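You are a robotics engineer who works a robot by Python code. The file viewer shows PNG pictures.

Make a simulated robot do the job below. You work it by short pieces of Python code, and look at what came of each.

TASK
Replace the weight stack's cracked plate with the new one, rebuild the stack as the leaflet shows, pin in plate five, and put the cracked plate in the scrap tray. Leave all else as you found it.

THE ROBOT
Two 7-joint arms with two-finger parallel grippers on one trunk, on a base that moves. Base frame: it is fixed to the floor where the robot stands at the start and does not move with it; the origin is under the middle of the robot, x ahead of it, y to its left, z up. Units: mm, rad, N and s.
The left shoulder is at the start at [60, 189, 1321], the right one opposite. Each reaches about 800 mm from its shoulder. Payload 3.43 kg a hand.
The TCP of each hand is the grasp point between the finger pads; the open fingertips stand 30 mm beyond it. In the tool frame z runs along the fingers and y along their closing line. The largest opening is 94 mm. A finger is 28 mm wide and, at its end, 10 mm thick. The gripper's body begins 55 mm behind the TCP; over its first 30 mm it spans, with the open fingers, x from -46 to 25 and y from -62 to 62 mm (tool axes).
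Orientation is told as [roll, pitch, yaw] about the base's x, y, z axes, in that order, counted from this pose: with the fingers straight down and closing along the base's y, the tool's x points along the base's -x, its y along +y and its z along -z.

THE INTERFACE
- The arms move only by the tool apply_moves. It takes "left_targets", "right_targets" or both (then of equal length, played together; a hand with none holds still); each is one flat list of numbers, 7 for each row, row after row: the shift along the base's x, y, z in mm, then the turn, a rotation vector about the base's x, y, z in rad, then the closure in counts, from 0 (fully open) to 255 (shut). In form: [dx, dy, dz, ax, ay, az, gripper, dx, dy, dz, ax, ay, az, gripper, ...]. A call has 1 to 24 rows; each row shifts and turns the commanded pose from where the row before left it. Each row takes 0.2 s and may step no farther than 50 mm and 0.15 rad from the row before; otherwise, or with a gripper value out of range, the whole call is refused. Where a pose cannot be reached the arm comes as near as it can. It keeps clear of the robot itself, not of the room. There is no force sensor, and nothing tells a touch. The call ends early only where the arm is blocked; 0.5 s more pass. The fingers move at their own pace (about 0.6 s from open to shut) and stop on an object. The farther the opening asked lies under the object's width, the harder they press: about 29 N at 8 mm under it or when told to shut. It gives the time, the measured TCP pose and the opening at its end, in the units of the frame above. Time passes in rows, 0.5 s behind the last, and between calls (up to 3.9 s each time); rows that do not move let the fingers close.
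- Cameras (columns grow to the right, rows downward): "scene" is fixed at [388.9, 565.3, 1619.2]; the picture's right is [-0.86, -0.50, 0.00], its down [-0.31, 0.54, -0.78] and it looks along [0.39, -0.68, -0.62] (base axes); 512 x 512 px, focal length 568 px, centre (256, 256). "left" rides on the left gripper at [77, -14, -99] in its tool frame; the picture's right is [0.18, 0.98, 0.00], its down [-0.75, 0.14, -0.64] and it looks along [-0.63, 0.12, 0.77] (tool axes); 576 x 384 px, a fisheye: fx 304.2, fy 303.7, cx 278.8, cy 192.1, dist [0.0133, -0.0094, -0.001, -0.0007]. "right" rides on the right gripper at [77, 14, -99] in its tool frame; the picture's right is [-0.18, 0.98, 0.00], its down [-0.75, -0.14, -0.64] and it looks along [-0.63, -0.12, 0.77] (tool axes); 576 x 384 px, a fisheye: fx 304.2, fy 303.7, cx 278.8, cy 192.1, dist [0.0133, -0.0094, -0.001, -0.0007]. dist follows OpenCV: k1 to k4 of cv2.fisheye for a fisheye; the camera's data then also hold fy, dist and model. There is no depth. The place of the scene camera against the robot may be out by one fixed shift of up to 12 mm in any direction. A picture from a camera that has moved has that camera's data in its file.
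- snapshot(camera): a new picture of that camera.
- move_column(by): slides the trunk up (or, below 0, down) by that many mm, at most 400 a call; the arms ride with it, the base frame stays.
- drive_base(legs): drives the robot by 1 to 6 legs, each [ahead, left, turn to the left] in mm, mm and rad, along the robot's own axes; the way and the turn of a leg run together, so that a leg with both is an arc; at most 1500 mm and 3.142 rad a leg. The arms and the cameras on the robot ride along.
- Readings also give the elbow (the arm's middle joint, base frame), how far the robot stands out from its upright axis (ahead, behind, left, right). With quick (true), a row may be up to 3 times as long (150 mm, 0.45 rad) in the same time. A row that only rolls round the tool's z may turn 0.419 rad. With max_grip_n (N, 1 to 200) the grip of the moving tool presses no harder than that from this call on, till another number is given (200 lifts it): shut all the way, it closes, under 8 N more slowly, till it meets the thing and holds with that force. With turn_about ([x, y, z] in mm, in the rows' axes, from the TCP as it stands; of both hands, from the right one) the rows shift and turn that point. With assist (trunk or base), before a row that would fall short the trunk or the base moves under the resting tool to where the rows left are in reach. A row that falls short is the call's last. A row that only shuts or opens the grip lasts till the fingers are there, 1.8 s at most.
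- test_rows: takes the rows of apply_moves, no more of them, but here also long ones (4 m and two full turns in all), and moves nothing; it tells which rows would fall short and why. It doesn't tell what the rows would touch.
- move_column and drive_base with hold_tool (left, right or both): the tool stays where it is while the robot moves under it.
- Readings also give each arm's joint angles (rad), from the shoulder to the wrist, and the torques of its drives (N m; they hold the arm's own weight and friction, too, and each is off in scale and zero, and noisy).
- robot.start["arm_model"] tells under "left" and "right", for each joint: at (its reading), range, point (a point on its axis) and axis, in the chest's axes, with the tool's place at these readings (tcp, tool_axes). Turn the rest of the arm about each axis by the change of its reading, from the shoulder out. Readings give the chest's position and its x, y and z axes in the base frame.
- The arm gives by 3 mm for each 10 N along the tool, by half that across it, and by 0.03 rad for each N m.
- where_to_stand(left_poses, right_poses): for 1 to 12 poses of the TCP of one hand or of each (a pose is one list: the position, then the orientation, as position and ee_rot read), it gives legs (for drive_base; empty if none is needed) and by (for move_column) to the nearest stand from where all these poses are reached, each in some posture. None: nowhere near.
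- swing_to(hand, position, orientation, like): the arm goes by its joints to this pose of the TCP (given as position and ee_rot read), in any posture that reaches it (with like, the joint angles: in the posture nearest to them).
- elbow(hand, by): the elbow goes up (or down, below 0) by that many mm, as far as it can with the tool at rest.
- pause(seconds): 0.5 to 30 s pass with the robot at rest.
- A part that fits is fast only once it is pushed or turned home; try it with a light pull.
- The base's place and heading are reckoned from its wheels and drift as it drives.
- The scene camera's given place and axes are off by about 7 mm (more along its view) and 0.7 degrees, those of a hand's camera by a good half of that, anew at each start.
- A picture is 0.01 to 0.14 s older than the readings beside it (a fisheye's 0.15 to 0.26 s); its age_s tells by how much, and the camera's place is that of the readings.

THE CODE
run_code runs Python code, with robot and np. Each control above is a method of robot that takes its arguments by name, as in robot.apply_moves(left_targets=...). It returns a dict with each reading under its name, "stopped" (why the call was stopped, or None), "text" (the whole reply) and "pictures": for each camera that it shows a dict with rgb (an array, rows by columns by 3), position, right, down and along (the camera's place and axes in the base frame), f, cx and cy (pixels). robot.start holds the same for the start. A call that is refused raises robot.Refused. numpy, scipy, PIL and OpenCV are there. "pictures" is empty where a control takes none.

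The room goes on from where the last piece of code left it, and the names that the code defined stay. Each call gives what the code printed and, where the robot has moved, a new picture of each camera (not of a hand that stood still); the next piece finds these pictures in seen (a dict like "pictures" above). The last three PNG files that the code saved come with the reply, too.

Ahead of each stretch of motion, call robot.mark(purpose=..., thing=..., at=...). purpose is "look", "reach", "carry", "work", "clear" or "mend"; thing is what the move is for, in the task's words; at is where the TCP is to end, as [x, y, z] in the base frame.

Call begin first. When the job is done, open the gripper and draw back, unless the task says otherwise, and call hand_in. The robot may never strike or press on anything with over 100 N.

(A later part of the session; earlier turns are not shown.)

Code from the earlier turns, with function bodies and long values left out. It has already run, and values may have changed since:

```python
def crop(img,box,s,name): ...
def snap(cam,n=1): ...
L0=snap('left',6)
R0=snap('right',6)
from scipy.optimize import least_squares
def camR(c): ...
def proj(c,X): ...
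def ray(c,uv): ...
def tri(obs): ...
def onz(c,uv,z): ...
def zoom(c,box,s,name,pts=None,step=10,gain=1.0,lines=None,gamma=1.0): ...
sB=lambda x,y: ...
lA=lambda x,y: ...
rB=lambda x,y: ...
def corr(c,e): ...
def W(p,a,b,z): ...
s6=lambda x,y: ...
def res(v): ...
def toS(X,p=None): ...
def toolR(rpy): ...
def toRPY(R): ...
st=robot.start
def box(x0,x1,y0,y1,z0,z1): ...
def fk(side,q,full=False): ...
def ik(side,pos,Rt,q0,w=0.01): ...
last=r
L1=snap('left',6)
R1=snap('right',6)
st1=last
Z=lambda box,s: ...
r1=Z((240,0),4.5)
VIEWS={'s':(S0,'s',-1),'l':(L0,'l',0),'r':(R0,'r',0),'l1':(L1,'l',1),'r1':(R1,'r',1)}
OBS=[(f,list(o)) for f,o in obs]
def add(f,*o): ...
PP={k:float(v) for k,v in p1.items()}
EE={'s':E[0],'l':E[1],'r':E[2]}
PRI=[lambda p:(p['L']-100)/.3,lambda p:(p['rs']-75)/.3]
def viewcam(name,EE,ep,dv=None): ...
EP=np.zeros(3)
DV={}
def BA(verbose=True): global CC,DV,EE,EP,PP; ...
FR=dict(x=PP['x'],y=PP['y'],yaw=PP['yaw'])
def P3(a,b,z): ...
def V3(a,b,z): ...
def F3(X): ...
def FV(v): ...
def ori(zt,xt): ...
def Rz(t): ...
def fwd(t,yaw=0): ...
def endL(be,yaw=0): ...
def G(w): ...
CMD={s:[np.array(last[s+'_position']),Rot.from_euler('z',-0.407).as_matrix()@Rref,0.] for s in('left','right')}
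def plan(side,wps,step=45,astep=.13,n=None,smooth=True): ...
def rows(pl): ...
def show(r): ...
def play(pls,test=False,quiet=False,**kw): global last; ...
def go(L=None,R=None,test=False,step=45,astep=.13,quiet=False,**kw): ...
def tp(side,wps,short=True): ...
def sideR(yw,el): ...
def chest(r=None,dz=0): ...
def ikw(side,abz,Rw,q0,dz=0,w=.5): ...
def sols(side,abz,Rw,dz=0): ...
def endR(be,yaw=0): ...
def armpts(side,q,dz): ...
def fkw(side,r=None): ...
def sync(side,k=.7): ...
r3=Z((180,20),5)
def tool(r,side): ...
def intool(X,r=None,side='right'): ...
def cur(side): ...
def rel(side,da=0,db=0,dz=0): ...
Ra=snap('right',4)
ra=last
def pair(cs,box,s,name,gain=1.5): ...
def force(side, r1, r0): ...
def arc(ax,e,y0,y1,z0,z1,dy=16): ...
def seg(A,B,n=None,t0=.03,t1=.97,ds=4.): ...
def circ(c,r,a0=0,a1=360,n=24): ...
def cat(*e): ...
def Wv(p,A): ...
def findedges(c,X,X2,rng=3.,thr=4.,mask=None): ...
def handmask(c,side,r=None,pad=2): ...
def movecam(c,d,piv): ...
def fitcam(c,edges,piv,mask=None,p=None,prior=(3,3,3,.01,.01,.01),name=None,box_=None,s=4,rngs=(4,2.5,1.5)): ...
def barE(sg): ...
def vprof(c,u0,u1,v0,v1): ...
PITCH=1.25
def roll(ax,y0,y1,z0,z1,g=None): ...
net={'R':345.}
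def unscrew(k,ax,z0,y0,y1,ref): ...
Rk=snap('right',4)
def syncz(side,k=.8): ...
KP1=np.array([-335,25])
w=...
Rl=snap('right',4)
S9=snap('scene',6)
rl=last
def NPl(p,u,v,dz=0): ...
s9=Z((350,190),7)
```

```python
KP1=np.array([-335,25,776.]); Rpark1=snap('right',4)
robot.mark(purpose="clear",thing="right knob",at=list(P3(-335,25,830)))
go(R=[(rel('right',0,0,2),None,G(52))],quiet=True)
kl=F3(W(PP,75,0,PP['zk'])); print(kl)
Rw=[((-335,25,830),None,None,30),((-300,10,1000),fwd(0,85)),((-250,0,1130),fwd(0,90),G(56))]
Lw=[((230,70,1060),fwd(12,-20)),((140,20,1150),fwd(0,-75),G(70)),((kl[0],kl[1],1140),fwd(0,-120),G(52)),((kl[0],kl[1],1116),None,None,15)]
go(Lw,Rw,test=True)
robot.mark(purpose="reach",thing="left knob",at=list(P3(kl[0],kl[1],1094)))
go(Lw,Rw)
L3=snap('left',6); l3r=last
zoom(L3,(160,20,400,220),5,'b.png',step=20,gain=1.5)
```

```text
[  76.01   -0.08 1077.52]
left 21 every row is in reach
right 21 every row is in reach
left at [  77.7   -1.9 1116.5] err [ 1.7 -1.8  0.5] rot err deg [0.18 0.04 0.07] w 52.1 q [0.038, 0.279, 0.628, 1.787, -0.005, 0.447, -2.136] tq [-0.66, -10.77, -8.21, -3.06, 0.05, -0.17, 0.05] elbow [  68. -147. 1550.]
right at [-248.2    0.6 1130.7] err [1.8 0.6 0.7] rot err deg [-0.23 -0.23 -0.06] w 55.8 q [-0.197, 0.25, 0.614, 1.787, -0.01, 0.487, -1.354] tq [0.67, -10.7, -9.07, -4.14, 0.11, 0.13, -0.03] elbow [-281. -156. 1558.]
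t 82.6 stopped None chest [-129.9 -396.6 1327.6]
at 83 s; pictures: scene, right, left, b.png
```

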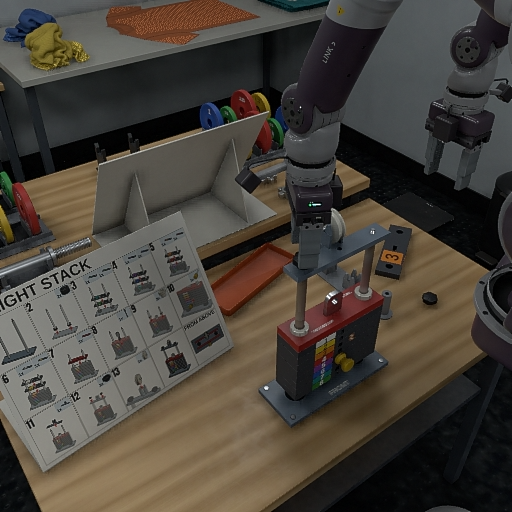

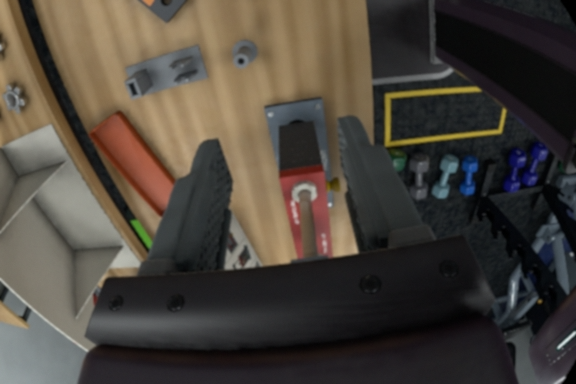

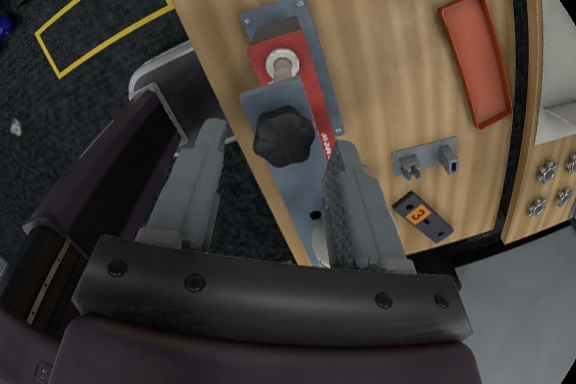

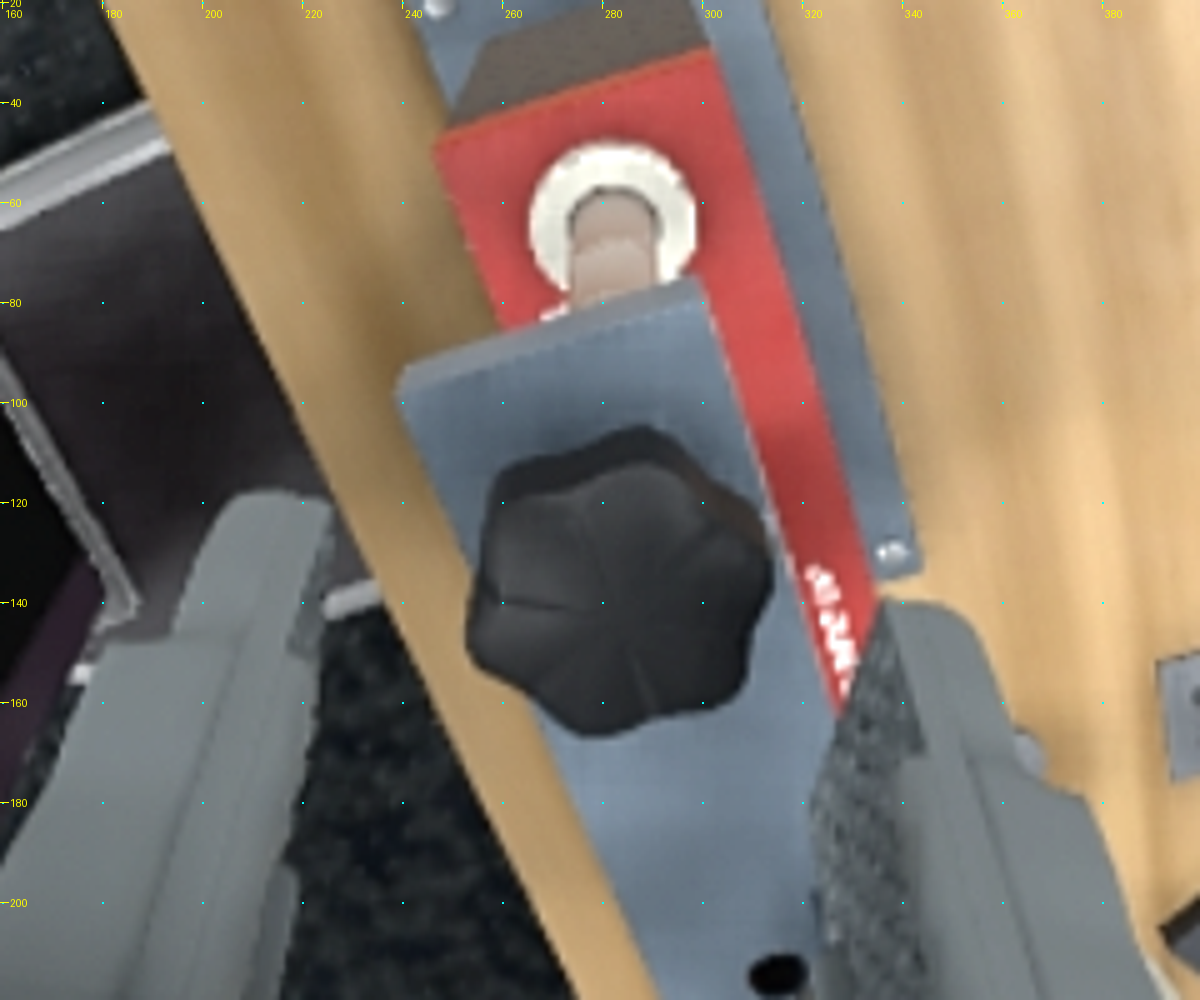

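```python
l3=Z((160,20),5)
VIEWS['l3']=(L3,'l',1)
add(lambda p:W(p,p['CL'],-p['CW'],p['zc']),('l3',l3(395,397)))
add(lambda p:W(p,p['CL'],p['CW'],p['zc']),('l3',l3(706,299)))
add(lambda p:W(p,p['L'],-p['Wd'],p['zt']),('l3',l3(433,152)))
add(lambda p:W(p,p['L'],p['Wd'],p['zt']),('l3',l3(714,56)))
add(lambda p:W(p,p['rs'],0,p['zk']),('l3',l3(620,604)))
add(lambda p:W(p,p['rs'],0,p['zcol']),('l3',l3(613,224)))
add(lambda p:W(p,0,0,p['zc']),('l3',l3(779,977)))
add(lambda p:W(p,-p['boL'],p['boW'],p['zbo']),('l3',l3(891,551)))
add(lambda p:W(p,p['boL'],-p['boW'],p['zbo']),('l3',l3(437,6)))
def toolcam(side):
    c=st['pictures'][side]; sg=-1 if side=='left' else 1
    cs=[]
    for rr,cc in TC[side]:
        T,R=tool(rr,side); cs.append(np.r_[R.T@(cc['position']-T),(camR(cc)@R).ravel()])
    m=np.mean(cs,0); c=dict(c); c['position']=m[:3]; c['right'],c['down'],c['along']=m[3:].reshape(3,3); return c
TC={'left':[(st,L0),(st1,L1),(l3r,L3)],'right':[(st,R0),(st1,R1),(ra,Ra),(rl,Rl)]}
for s in TC:
    for rr,cc in TC[s]:
        T,R=tool(rr,s); print(s,R.T@(cc['position']-T),(camR(cc)@R)[2]*100)
TCAM={s[0]:toolcam(s) for s in TC}
FING={'l':[(52.1,l3(334,504),l3(880,597))],'r':[(54.1,r3(208,592),r3(779,493))]}
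PP.update(fx=11.,fz=28.5)
PRI+= [lambda p:(p['fx']-11)/1.5,lambda p:(p['fz']-28.5)/1.0]
import inspect
def BA(verbose=True):
    global PP,EE,EP,DV,CC
    keys=list(PP); vn=[k for k in VIEWS if VIEWS[k][1]!='s']
    def unpack(v):
        p=dict(zip(keys,v)); n=len(keys)
        ee={k:v[n+6*i:n+6*i+6] for i,k in enumerate('slr')}; ep=v[n+18:n+21]
        dv={k:v[n+21+6*i:n+27+6*i] for i,k in enumerate(vn)}
        return p,ee,ep,dv
    def res(v,show=False):
        p,ee,ep,dv=unpack(v)
        C={k:viewcam(k,ee,ep,dv.get(k)) for k in VIEWS}
        by={k:([],[]) for k in VIEWS}
        for f,o in OBS:
            X=f(p)
            for k,uv in o: by[k][0].append(X); by[k][1].append(uv)
        r=[]
        for k,(X,U) in by.items():
            if X:
                d=proj(C[k],X)-np.array(U); r+=list(d.ravel()/0.5)
                if show: print(k,len(X),'rms',np.sqrt((d**2).mean()).round(2),end='; ')
        for k in 'lr':
            c=corr(TCAM[k],ee[k])
            for w,u1,u2 in FING[k]:
                d=proj(c,[(p['fx'],-w/2,p['fz']),(p['fx'],w/2,p['fz'])])-np.array([u1,u2]); r+=list(d.ravel()/.7)
                if show: print('fing',k,d.ravel())
        r+=list(ee['s']/[9,9,10,.007,.007,.007])
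        for k in 'lr': r+=list(ee[k]/[2.3,2.3,2.3,.004,.004,.004])
        r+=list(ep/[4,4,.006])
        for k in vn: r+=list(dv[k]/[.9,.9,.9,.002,.002,.002])
        r+=[f(p) for f in PRI]
        return np.array(r)
    v0=np.r_[[PP[k] for k in keys],EE['s'],EE['l'],EE['r'],EP,np.concatenate([DV.get(k,np.zeros(6)) for k in vn])]
    s=least_squares(res,v0,x_scale='jac',loss='soft_l1',f_scale=2,max_nfev=25)
    PP,EE,EP,DV=unpack(s.x); PP={k:float(v) for k,v in PP.items()}
    CC={k:viewcam(k,EE,EP,DV.get(k)) for k in VIEWS}
    if verbose:
        res(s.x,True)
        sd=np.sqrt(np.diag(np.linalg.pinv(s.jac.T@s.jac)))
        print({k:(round(PP[k],4 if k=='yaw' else 1),round(float(sd[i]),4 if k=='yaw' else 1)) for i,k in enumerate(keys)})
        for k in 'slr': print(k,EE[k]*[1,1,1,57.3,57.3,57.3])
        print('centre in FR',F3(W(PP,0,0,0)),'dyaw',np.degrees(PP['yaw']-FR['yaw']))
PRI.append(lambda p:(p['zk']-p['nz']+16-336.5)/1.0)
BA()
def intool2(name,X):
    # place of X in the hand's frame, by the picture (free of the noise of the readings)
    c=CC[name]; t=corr(TCAM[VIEWS[name][1]],EE[VIEWS[name][1]])
    return camR(t).T@(camR(c)@(np.array(X)-c['position']))+t['position']
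k_=intool2('l3',W(PP,PP['rs'],0,PP['zk'])); print(k_, FV(CMD['left'][1]@k_))
```

```text
left [  76.5   -14.4  -100.42] [-63.19  11.82  76.6 ]
left [  74.91  -14.23 -100.93] [-63.1   11.69  76.69]
left [ 78.67 -12.38 -99.14] [-62.91  11.85  76.83]
right [ 77.57  15.95 -98.83] [-63.22 -11.96  76.54]
right [ 77.85  14.16 -99.48] [-63.19 -11.93  76.58]
right [ 76.52  14.03 -98.13] [-63.16 -11.87  76.6 ]
right [  77.58   15.64 -100.35] [-63.27 -11.89  76.52]
s 25 rms 0.28; l 18 rms 0.57; r 14 rms 0.55; l1 12 rms 0.28; r1 22 rms 0.44; r2 9 rms 0.39; r3 7 rms 0.27; rl 1 rms 0.24; l3 9 rms 0.35; fing l [ 0.71  0.12 -0.66 -0.34]
fing r [-0.28  0.11 -0.27  0.21]
{'x': (654.0, 0.6), 'y': (-136.3, 0.6), 'yaw': (-0.422, 0.0024), 'L': (99.6, 0.2), 'Wd': (28.5, 0.2), 'zt': (918.1, 1.5), 'BL': (124.3, 0.5), 'BW': (49.7, 0.4), 'zb': (747.8, 1.8), 'boL': (112.5, 0.4), 'boW': (40.1, 0.3), 'zbo': (752.7, 1.8), 'rs': (75.2, 0.2), 'zk': (1074.9, 1.3), 'CL': (100.0, 0.3), 'CW': (17.9, 0.1), 'zc': (1058.6, 1.3), 'zcol': (927.5, 1.5), 'zbot': (776.9, 1.8), 'pha': (-225.5, 0.7), 'phb': (60.0, 0.8), 'phz': (798.2, 1.9), 'n1a': (-342.1, 0.8), 'n1b': (154.5, 0.9), 'n2a': (-467.7, 0.9), 'n2b': (236.6, 1.0), 'nz': (754.6, 1.5), 'sha': (-225.7, 0.9), 'shb': (240.2, 1.9), 'shz': (791.8, 2.7), 'fx': (12.2, 0.7), 'fz': (27.9, 0.9)}
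s [-16.59  -7.7   17.21  -0.16  -0.41  -0.42]
l [ 0.14 -1.6  -0.27 -0.13 -0.03  0.13]
r [-2.24 -1.17  2.41  0.12 -0.13 -0.47]
centre in FR [-0.97  1.85  0.  ] dyaw -0.24011099377563955
[-1.93  3.71 42.25] [ -3.53   2.25 -42.25]
at 83 s; pictures: none, as the robot has not moved
```

```python
TCAM['l']['position']=np.array([76.9,-13.9,-99.4]); TCAM['r']['position']=np.array([77.1,14.3,-99.1])
BA(False)
k_=intool2('l3',W(PP,PP['rs'],0,PP['zk'])); dk=FV(CMD['left'][1]@k_); print(dk)
AXL=cur('left')+[dk[0],dk[1],0]; ZL0=cur('left')[2]+dk[2]+17.5; print(AXL,ZL0)
go(L=[((AXL[0],AXL[1],ZL0),None,None,12),(None,None,255)],quiet=True)
la=last; La=snap('left',4); print(F3(last['left_position']),last['left_grip_width'])
robot.mark(purpose="work",thing="left knob",at=list(P3(AXL[0],AXL[1],ZL0+6)))
go(L=roll(AXL,-120,168,ZL0+.5,ZL0+3),astep=.415); net['L']=288.
print(force('left',last,la))
Lb=snap('left',4); lb=last
pair([La,Lb],(200,60,370,230),4.5,'a.png')
```

```text
[ -3.56   2.22 -42.54]
[  72.46    2.14 1116.  ] 1090.9640137151707
[  72.52    1.93 1090.4 ] 32.4
left at [  75.1    0.8 1091.4] err [ 2.6 -1.3 -2.6] rot err deg [0.01 0.24 0.04] w 32.4 q [0.03, 0.316, 0.651, 1.768, -0.012, 0.407, 2.904] tq [-2.19, -13.16, -10.69, -5.08, 0.37, -0.47, 0.07] elbow [  67. -141. 1536.]
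right at [-247.7    0.2 1130.3] err [2.3 0.2 0.3] rot err deg [-0.17 -0.11 -0.06] w 55.8 q [-0.195, 0.236, 0.6, 1.794, -0.009, 0.508, -1.358] tq [0.48, -10.76, -8.84, -4.07, 0.04, 0.09, -0.02] elbow [-286. -161. 1555.]
t 87.5 stopped None chest [-129.1 -395.8 1320.7]
[ 5.8  0.5 -5.6]
at 88 s; pictures: scene, left, a.png
```

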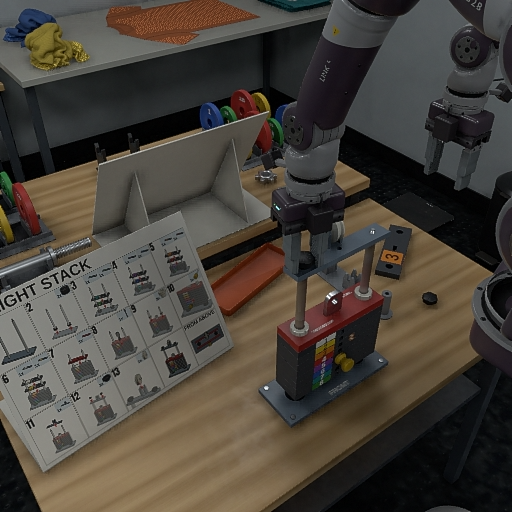

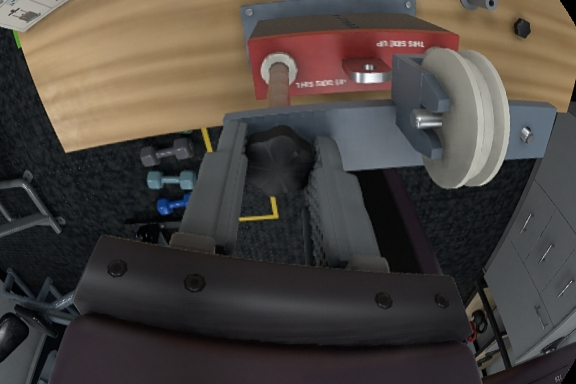

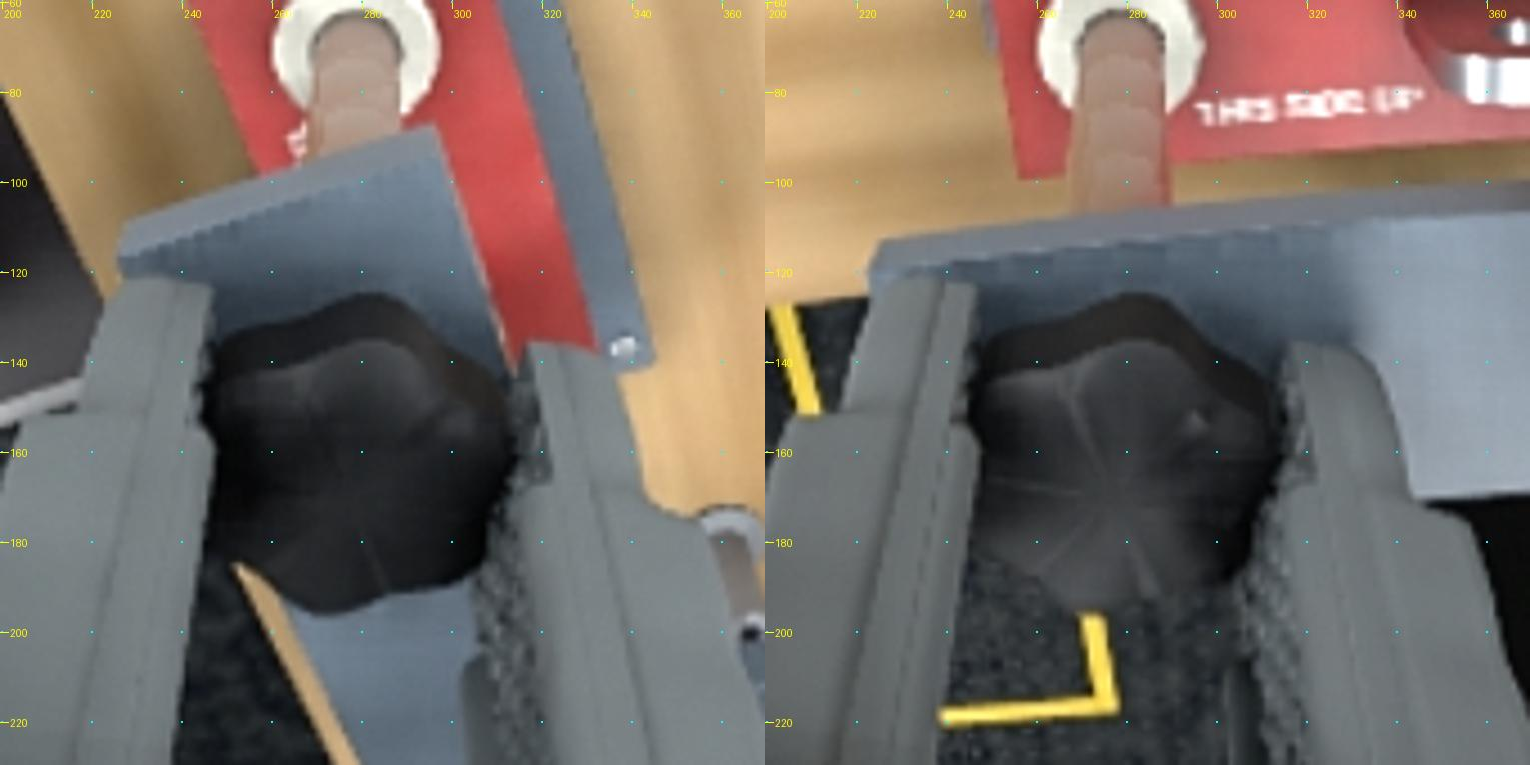

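```python
def mv(side,w,**kw): return go(**{side[0].upper():w},**kw)
def zread(side): return F3(last[side+'_position'])[2]
def unscrew(side,k,ax,z0,y0,y1,ref):
    zg=z0+net[k]/360*PITCH
    mv(side,[((ax[0],ax[1],zg),None,G(47))]+roll(ax,y1,y0,zg,zg),astep=.415,quiet=True)
    za=zread(side); syncz(side,.6)
    mv(side,[((ax[0],ax[1],zg),None,255)],quiet=True); w=last[side+'_grip_width']
    ze=zg+(y1-y0)/360*PITCH+3.2
    mv(side,roll(ax,y0,y1,zg+.5,ze),astep=.415,quiet=True); net[k]+=y1-y0
    F=force(side,last,ref)
    print(k,net[k],'w',w,last[side+'_grip_width'],'F',F,'z',round(za,1),round(zg,1),'end',round(zread(side),1),round(ze,1),last['stopped'])
    return F[2]>-3.5
AXL[0]+=.5
for i in range(5):
    free_=unscrew('left','L',AXL,ZL0+1,-132,168,la)
    if free_: break
Lc=snap('left',4)
pair([Lb,Lc],(200,60,370,230),4.5,'a.png')
```

```text
L 588.0 w 32.2 32.2 F [ 2.6  0.6 -6.4] z 1093.3 1093.0 end 1095.3 1097.2 None
L 888.0 w 32.3 32.3 F [ 1.8  1.6 -9. ] z 1094.2 1094.0 end 1094.6 1098.2 None
L 1188.0 w 32.3 32.3 F [ 4.   2.6 -8.6] z 1096.7 1095.0 end 1096.5 1099.3 None
L 1488.0 w 32.1 32.1 F [2.3 3.1 0.2] z 1096.0 1096.1 end 1100.4 1100.3 None
at 116 s; pictures: scene, left, a.png
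```

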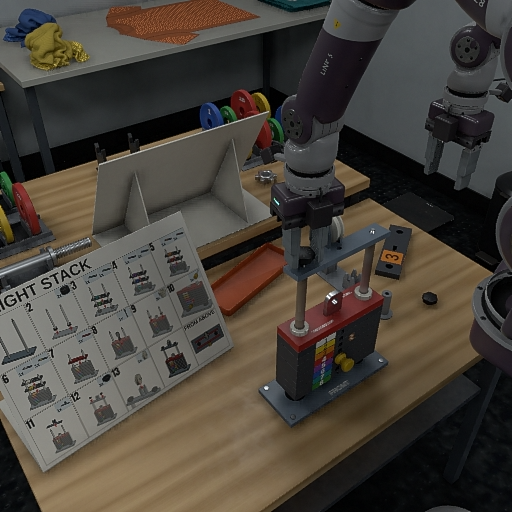

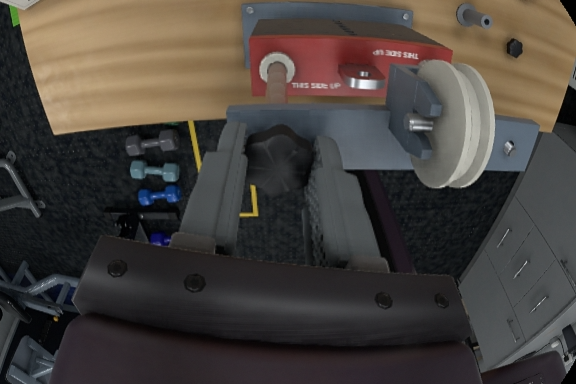

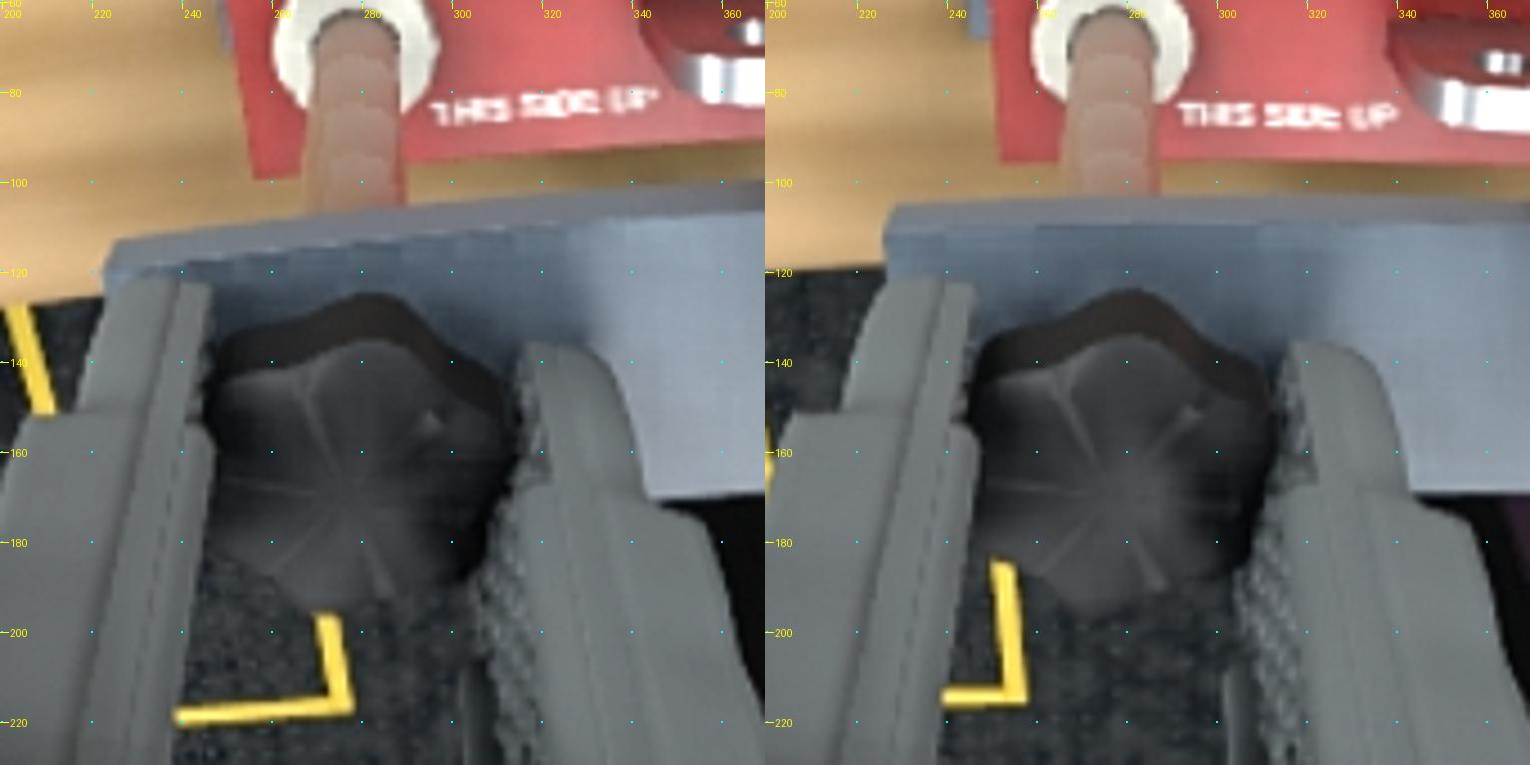

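```python
show(last); print(last['text'])
```

```text
left at [  73.     0.8 1100.4] err [ 0.1 -1.3  0.1] rot err deg [ 0.02 -0.11 -0.08] w 32.1 q [0.033, 0.309, 0.623, 1.784, 0.003, 0.426, 2.883] tq [-0.77, -11.17, -8.02, -2.89, 0.13, 0.0, 0.05] elbow [  71. -144. 1540.]
right at [-248.6   -0.9 1129.9] err [ 1.4 -0.9 -0.1] rot err deg [-0.17 -0.11 -0.06] w 55.8 q [-0.195, 0.236, 0.6, 1.794, -0.009, 0.508, -1.358] tq [0.15, -11.43, -9.01, -3.78, 0.01, 0.06, 0.02] elbow [-282. -162. 1558.]
t 115.8 stopped None chest [-129.9 -396.3 1320.8]
clock: 115.8
left_position: [683.1, -68.3, 1100.4]
left_ee_rot: [0.002, 0.0, 2.513]
left_grip_width: 32.1
left_joint angles: [0.033, 0.309, 0.623, 1.784, 0.003, 0.426, 2.883]
left_joint torques: [-0.77, -11.17, -8.02, -2.89, 0.13, 0.0, 0.05]
left_elbow: [549.6, -11.7, 1539.7]
right_position: [551.0, -361.5, 1129.9]
right_ee_rot: [-0.003, 0.002, 1.152]
right_grip_width: 55.8
right_joint angles: [-0.195, 0.236, 0.6, 1.794, -0.009, 0.508, -1.358]
right_joint torques: [0.15, -11.43, -9.01, -3.78, 0.01, 0.06, 0.02]
right_elbow: [390.1, -326.8, 1557.5]
left joints allow a turn about the tool's z of: [5.76, 0.0]
trunk travel left (down, up): [-893.0, 97.0]
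robot x, y, heading: [235.6, -92.1, -0.407]
stands out: [505.0, 241.0, 257.0, 265.0]
chest position: [237.8, -92.6, 1320.8]
chest axes: [[0.9181, -0.3962, -0.0016], [0.3962, 0.9181, -0.0004], [0.0016, -0.0003, 1.0]]
at 116 s; pictures: none, as the robot has not moved
```

```python
Lfree=Lc; KP2=np.array([70,-98,772.5])
Lw=[(rel('left',0,0,18),None,None,10),((85,-85,1110),fwd(0,130)),((90,-115,980),fwd(0,40)),((KP2[0],KP2[1]-5,880),fwd(0,0)),((KP2[0],KP2[1],800),None,None,40),((KP2[0],KP2[1],777),None,None,12)]
sync('right',.6)
Rw=[((-248,0,1130),None,None)]*8+[((-120,1,1145),None,G(58)),((-40,2,1135),None),((-38,2,1112),None,None,8)]
go(Lw,Rw,test=True)
robot.mark(purpose="carry",thing="left knob",at=list(P3(*KP2)))
go(Lw,Rw); r0=last
def touch(side,ref,dz=-2,n=4,thr=3.0):
    for i in range(n):
        mv(side,[(rel(side,0,0,dz),None,None,7)],quiet=True)
        F=force(side,last,ref); print(cur(side).round(1),F3(last[side+'_position']),F)
        if F[2]>thr: return True
    return False
go(L=[(rel('left',0,0,-5),None,None,7)],quiet=True); F=force('left',last,r0); print(F,zread('left'))
if F[2]<3: touch('left',r0)
R4=snap('right',6); r4r=last
zoom(R4,(170,20,410,250),4.5,'b.png',step=20,gain=1.5)
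```

```text
left 32 every row is in reach
right 32 every row is in reach
left at [ 68.3 -99.  777.2] err [-1.7 -1.   0.2] rot err deg [0.34 0.06 0.1 ] w 32.1 q [0.028, 0.942, 1.503, 0.686, -0.26, 0.014, 0.222] tq [-0.24, -9.61, -4.0, -0.78, 0.06, -0.13, 0.01] elbow [  65. -134. 1254.]
right at [ -39.     2.9 1112. ] err [-1.   0.9  0. ] rot err deg [-0.11  0.06  0.51] w 58.0 q [-0.682, 0.635, 0.25, 1.574, -0.005, 0.684, -0.881] tq [0.25, -15.23, -9.73, -4.42, 0.06, 0.1, 0.03] elbow [-165. -156. 1505.]
t 123.8 stopped None chest [-128.6 -395.8 1302.4]
[ 0.2 -0.4  2.9] 772.6
[ 70. -98. 770.] [ 71.02 -97.08 772.5 ] [1.2 0.7 6.3]
at 125 s; pictures: scene, right, left, b.png
```

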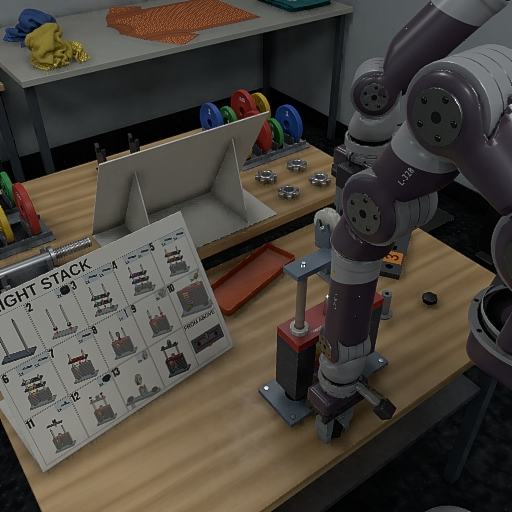

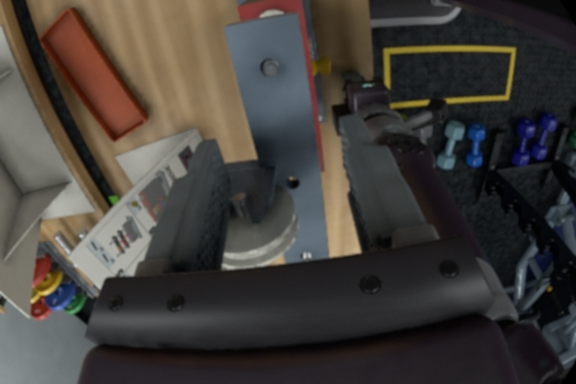

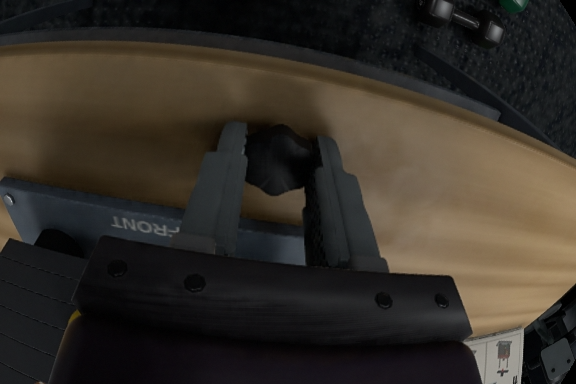

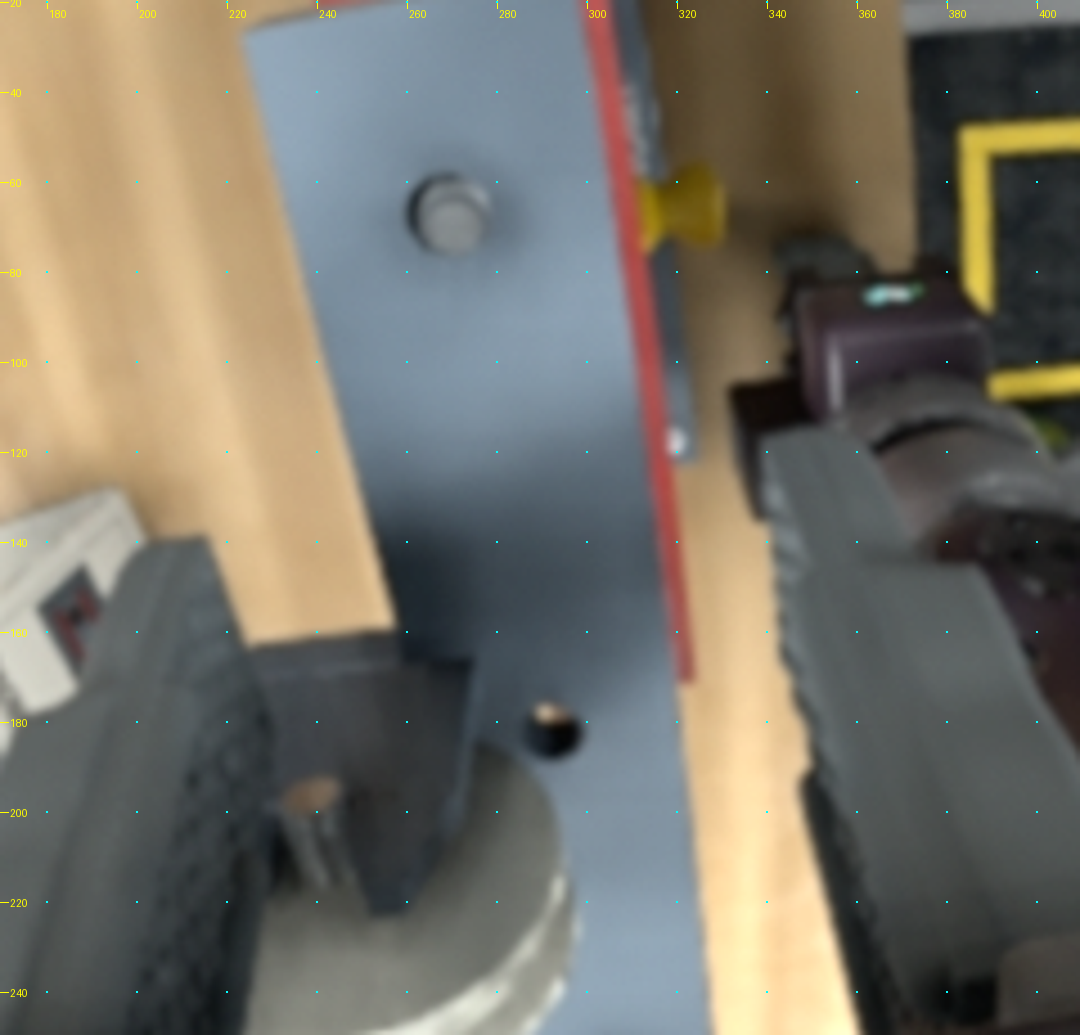

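```python
R4=snap('right',6); Lpark2=snap('left',4)
zoom(R4,(200,0,360,270),4,'b.png',step=20,gain=1.5)
r4=Z((170,20),4.5)
VIEWS['r4']=(R4,'r',1)
add(lambda p:W(p,0,0,p['zc']),('r4',r4(553,731)))
add(lambda p:W(p,-p['CL'],p['CW'],p['zc']),('r4',r4(243,33)))
add(lambda p:W(p,-p['rs'],0,p['zc']),('r4',r4(449,211)))
add(lambda p:W(p,p['boL'],-p['boW'],p['zbo']),('r4',r4(675,441)))
add(lambda p:W(p,p['L'],-p['Wd'],p['zt']),('r4',r4(694,683)))
FING['r'].append((58,r4(206,537),r4(762,436)))
BA()
for a in(-75,-36,0,75): print(a,intool2('r4',W(PP,a,0,PP['zc'])))
zoom(CC['r4'],(170,0,410,260),4.5,'a.png',step=0,gain=1.5,lines=[Wv(PP,np.array([(-100,-18,PP['zc']),(100,-18,PP['zc']),(100,18,PP['zc']),(-100,18,PP['zc']),(-100,-18,PP['zc'])]))])
c=CC['r4']
for uv in[r4(397,628),r4(250,645),r4(402,657),r4(472,659)]: print([toS(onz(c,uv,PP['zc']+d),PP).round(1) for d in(-10,0)])
```

```text
s 25 rms 0.28; l 18 rms 0.58; r 14 rms 0.55; l1 12 rms 0.29; r1 22 rms 0.43; r2 9 rms 0.4; r3 7 rms 0.26; rl 1 rms 0.2; l3 9 rms 0.35; r4 5 rms 0.26; fing l [ 0.4   0.18 -0.35 -0.29]
fing r [-1.05 -0.09 -0.62 -0.18]
fing r [ 0.91 -0.25  0.04  0.92]
{'x': (654.3, 0.5), 'y': (-135.7, 0.5), 'yaw': (-0.4236, 0.0023), 'L': (99.7, 0.2), 'Wd': (28.4, 0.2), 'zt': (918.1, 1.4), 'BL': (124.3, 0.5), 'BW': (49.7, 0.4), 'zb': (747.7, 1.7), 'boL': (112.4, 0.4), 'boW': (40.2, 0.3), 'zbo': (752.5, 1.7), 'rs': (75.2, 0.2), 'zk': (1074.7, 1.2), 'CL': (100.0, 0.3), 'CW': (17.9, 0.1), 'zc': (1058.4, 1.2), 'zcol': (927.4, 1.4), 'zbot': (776.8, 1.8), 'pha': (-225.5, 0.7), 'phb': (60.1, 0.8), 'phz': (798.0, 1.9), 'n1a': (-342.1, 0.8), 'n1b': (154.8, 0.9), 'n2a': (-467.7, 0.8), 'n2b': (236.9, 1.0), 'nz': (754.3, 1.5), 'sha': (-225.6, 0.9), 'shb': (240.4, 1.8), 'shz': (791.6, 2.7), 'fx': (12.9, 0.6), 'fz': (27.8, 0.9)}
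s [-17.93  -7.57  17.22  -0.15  -0.46  -0.46]
l [ 0.5  -1.59 -0.36 -0.13  0.    0.08]
r [-1.45 -1.88  2.22  0.13 -0.1  -0.5 ]
centre in FR [-0.24  1.86  0.  ] dyaw -0.3316203171791888
-75 [34.32  0.79 54.24]
-36 [-4.68  0.29 54.05]
0 [-40.68  -0.17  53.89]
75 [-115.67   -1.14   53.54]
[array([ -14.5,   19.7, 1048.4]), array([ -20.9,   17.8, 1058.4])]
[array([ -15.7,   41.1, 1048.4]), array([ -22. ,   37.8, 1058.4])]
[array([  -9.5,   20.1, 1048.4]), array([ -16.2,   18.1, 1058.4])]
[array([  -7.3,   10.3, 1048.4]), array([ -14.2,    9. , 1058.4])]
at 125 s; pictures: b.png, a.png
```

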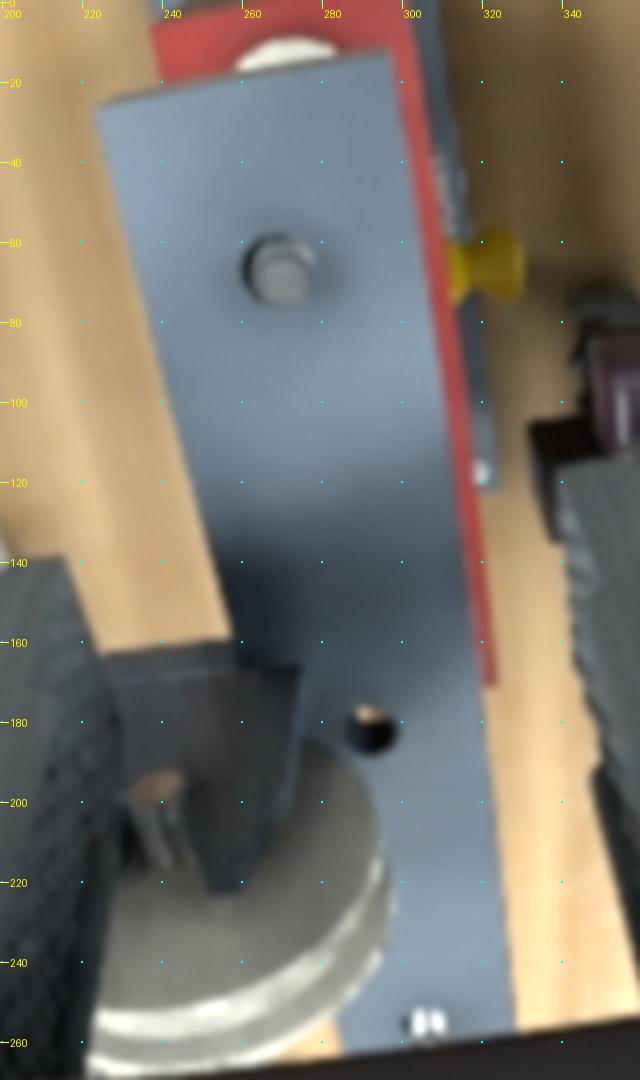

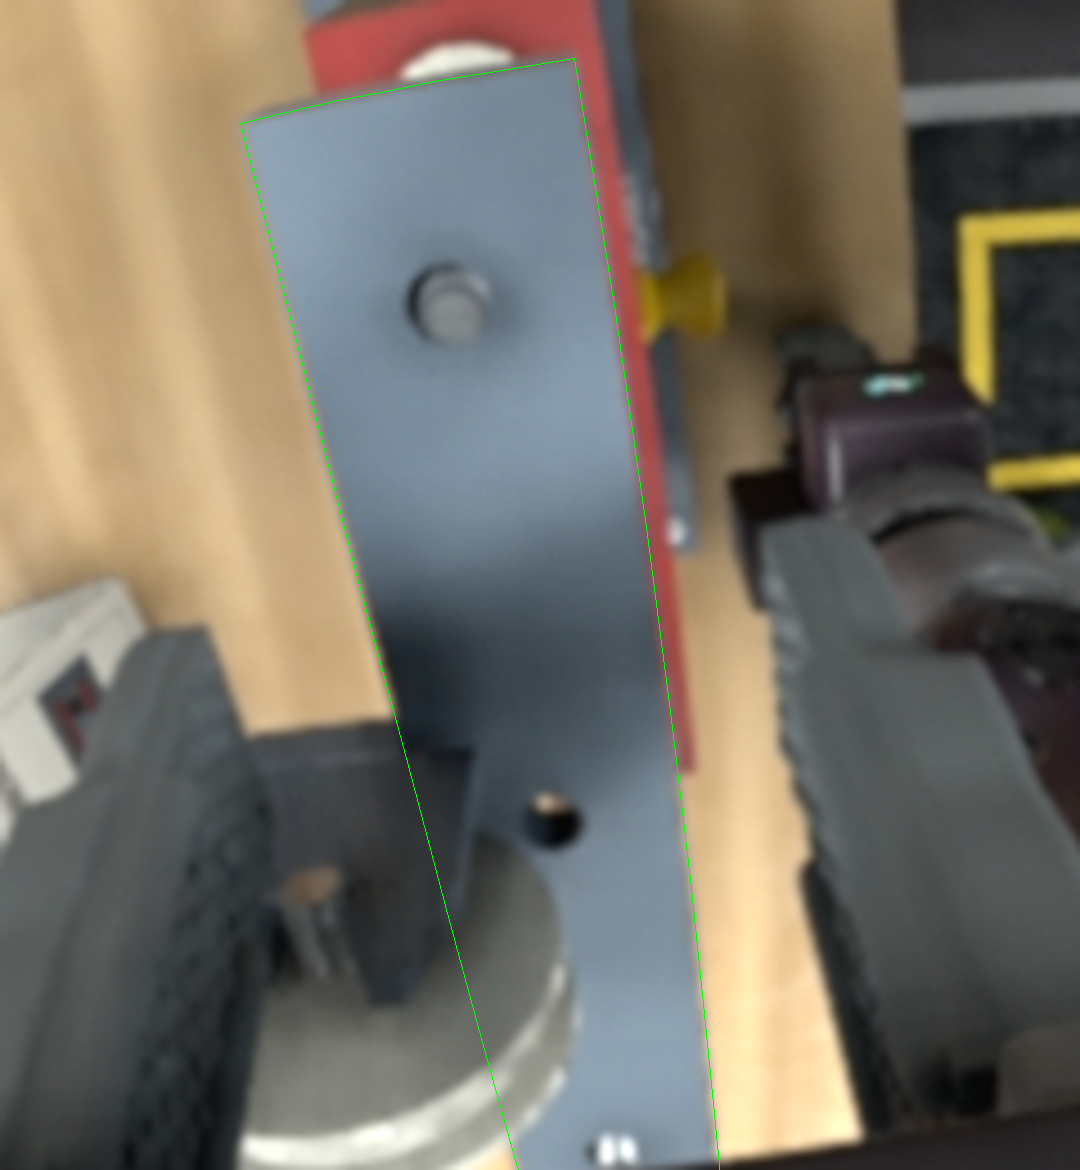

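```python
robot.mark(purpose="reach",thing="crossbar",at=list(P3(*rel('right',4,0,-32.5))))
CB=cur('right')+[4,-.2,-32.5]; CBy=89.3
Lw=[(rel('left',0,0,2),None,G(52)),(None,None,G(52)),(rel('left',0,0,50),None,None,30),((130,-110,930),fwd(0,-10)),((215,-40,1090),fwd(0,-55),G(74))]
Rw=[(tuple(CB+[0,0,22]),fwd(0,CBy),None,6),(tuple(CB),None,None,7),(None,None,255),(None,None,255),(None,None,255)]
go(Lw,Rw,test=True)
go(Lw,Rw); rc0=last; Rc0=snap('right',6)
robot.mark(purpose="carry",thing="crossbar",at=list(P3(-345,-85,760)))
go(R=[(rel('right',0,0,4),None,None,2),(None,None,None)],quiet=True); print(force('right',last,rc0),zread('right'),last['right_joint torques'])
Rc1=snap('right',6); rc1=last
pair([Rc0,Rc1],(200,0,380,270),4,'a.png')
```

```text
left 14 every row is in reach
right 14 every row is in reach
left at [ 216.1  -41.1 1090.1] err [ 1.1 -1.1  0.1] rot err deg [ 0.09 -0.27  0.21] w 74.0 q [0.471, 0.771, -0.276, 2.32, 0.007, 0.328, -1.443] tq [-0.35, -11.78, -6.37, -2.47, -0.02, -0.12, 0.03] elbow [ 162. -147. 1544.]
right at [ -34.     1.1 1079.5] err [ 0.  -0.7  0. ] rot err deg [ 0.18 -0.34  0.24] w 36.2 q [-0.689, 0.705, 0.271, 1.543, -0.003, 0.627, -0.86] tq [0.75, -16.28, -10.84, -5.42, 0.22, -0.44, -0.05] elbow [-153. -142. 1487.]
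t 129.0 stopped None chest [-129.3 -396.3 1302.1]
[ 0.6  0.2 -7.6] 1080.5 [0.92, -19.82, -12.98, -6.55, 0.18, -0.32, 0.21]
at 130 s; pictures: scene, right, left, a.png
```

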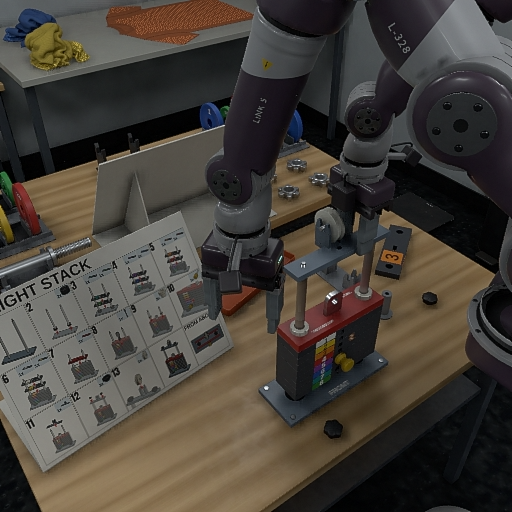

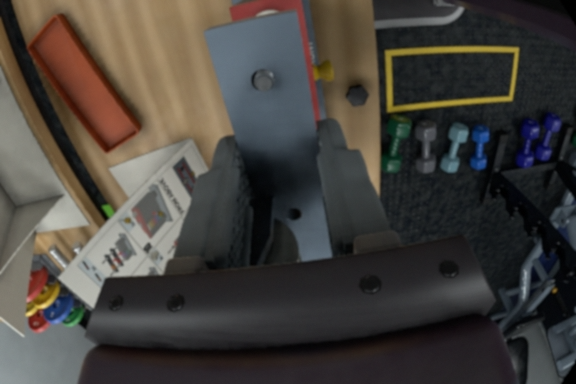

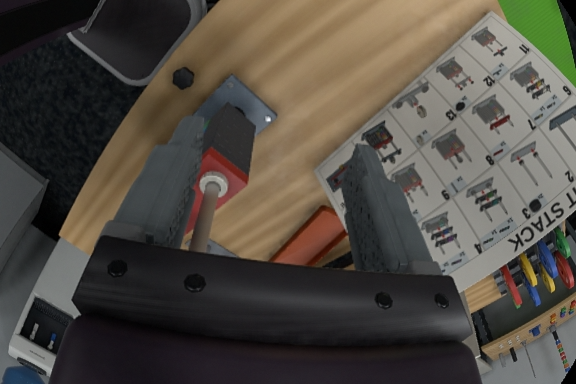

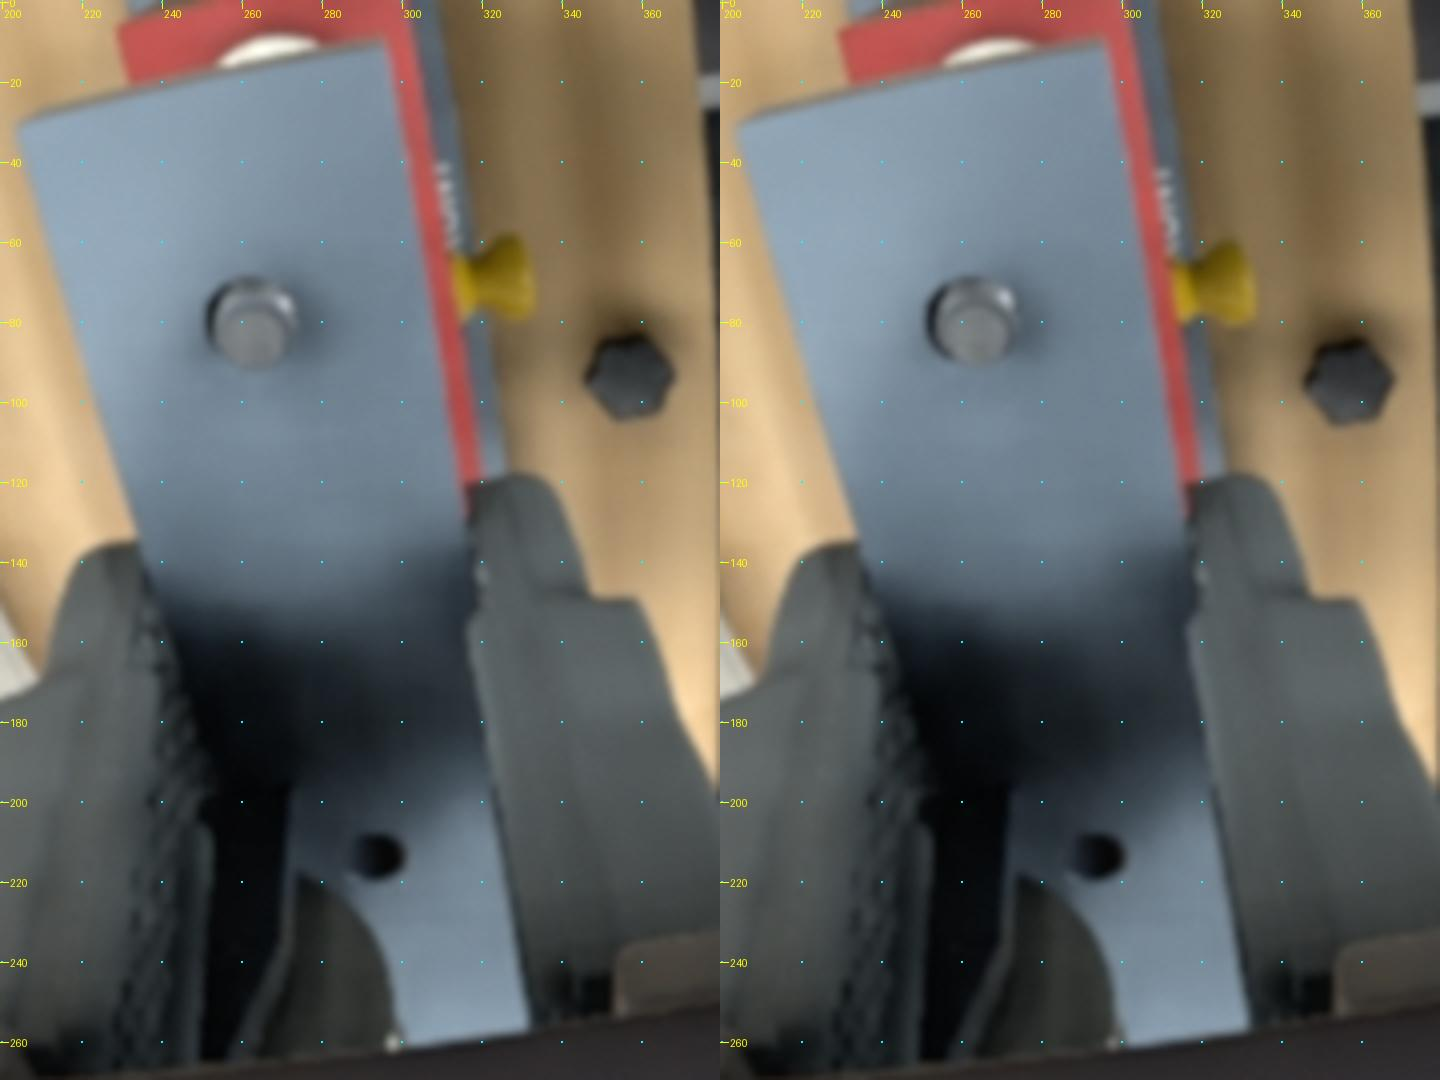

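```python
go(R=[(rel('right',0,0,7),None,None,2.5),(None,None,None)],quiet=True); F=force('right',last,rc0); print(F,F3(last['right_position']),last['right_joint torques'])
Rc2=snap('right',6); rc2=last
if F[2]>-12:
    go(R=[(rel('right',0,0,10),None,None,3.5),(None,None,None)]); print(force('right',last,rc0))
Rc3=snap('right',6); rc3=last; Sx=snap('scene',4)
pair([Rc2,Rc3],(200,0,380,270),4,'a.png')
zoom(Sx,(270,170,410,300),8,'b.png',step=0,gain=1.4)
```

```text
[ 0.5 -1.7 -7.5] [ -33.56    1.53 1089.7 ] [1.18, -19.95, -13.53, -7.22, -0.02, -0.62, 0.17]
left at [ 215.6  -40.  1089.2] err [ 0.6 -0.  -0.8] rot err deg [ 0.09 -0.27  0.21] w 74.0 q [0.469, 0.771, -0.276, 2.323, 0.007, 0.325, -1.442] tq [-0.15, -12.3, -6.24, -2.4, 0.05, -0.15, -0.01] elbow [ 162. -147. 1544.]
right at [ -34.6    4.1 1098.3] err [-0.6  2.3 -2.2] rot err deg [ 0.12 -0.57  0.13] w 36.2 q [-0.691, 0.672, 0.257, 1.548, -0.01, 0.67, -0.85] tq [0.32, -18.53, -12.87, -6.48, 0.12, -0.05, 0.05] elbow [-157. -147. 1499.]
t 131.6 stopped None chest [-128.2 -394.5 1304.7]
[ 1.1  1.2 -7.2]
at 132 s; pictures: scene, right, a.png, b.png
```

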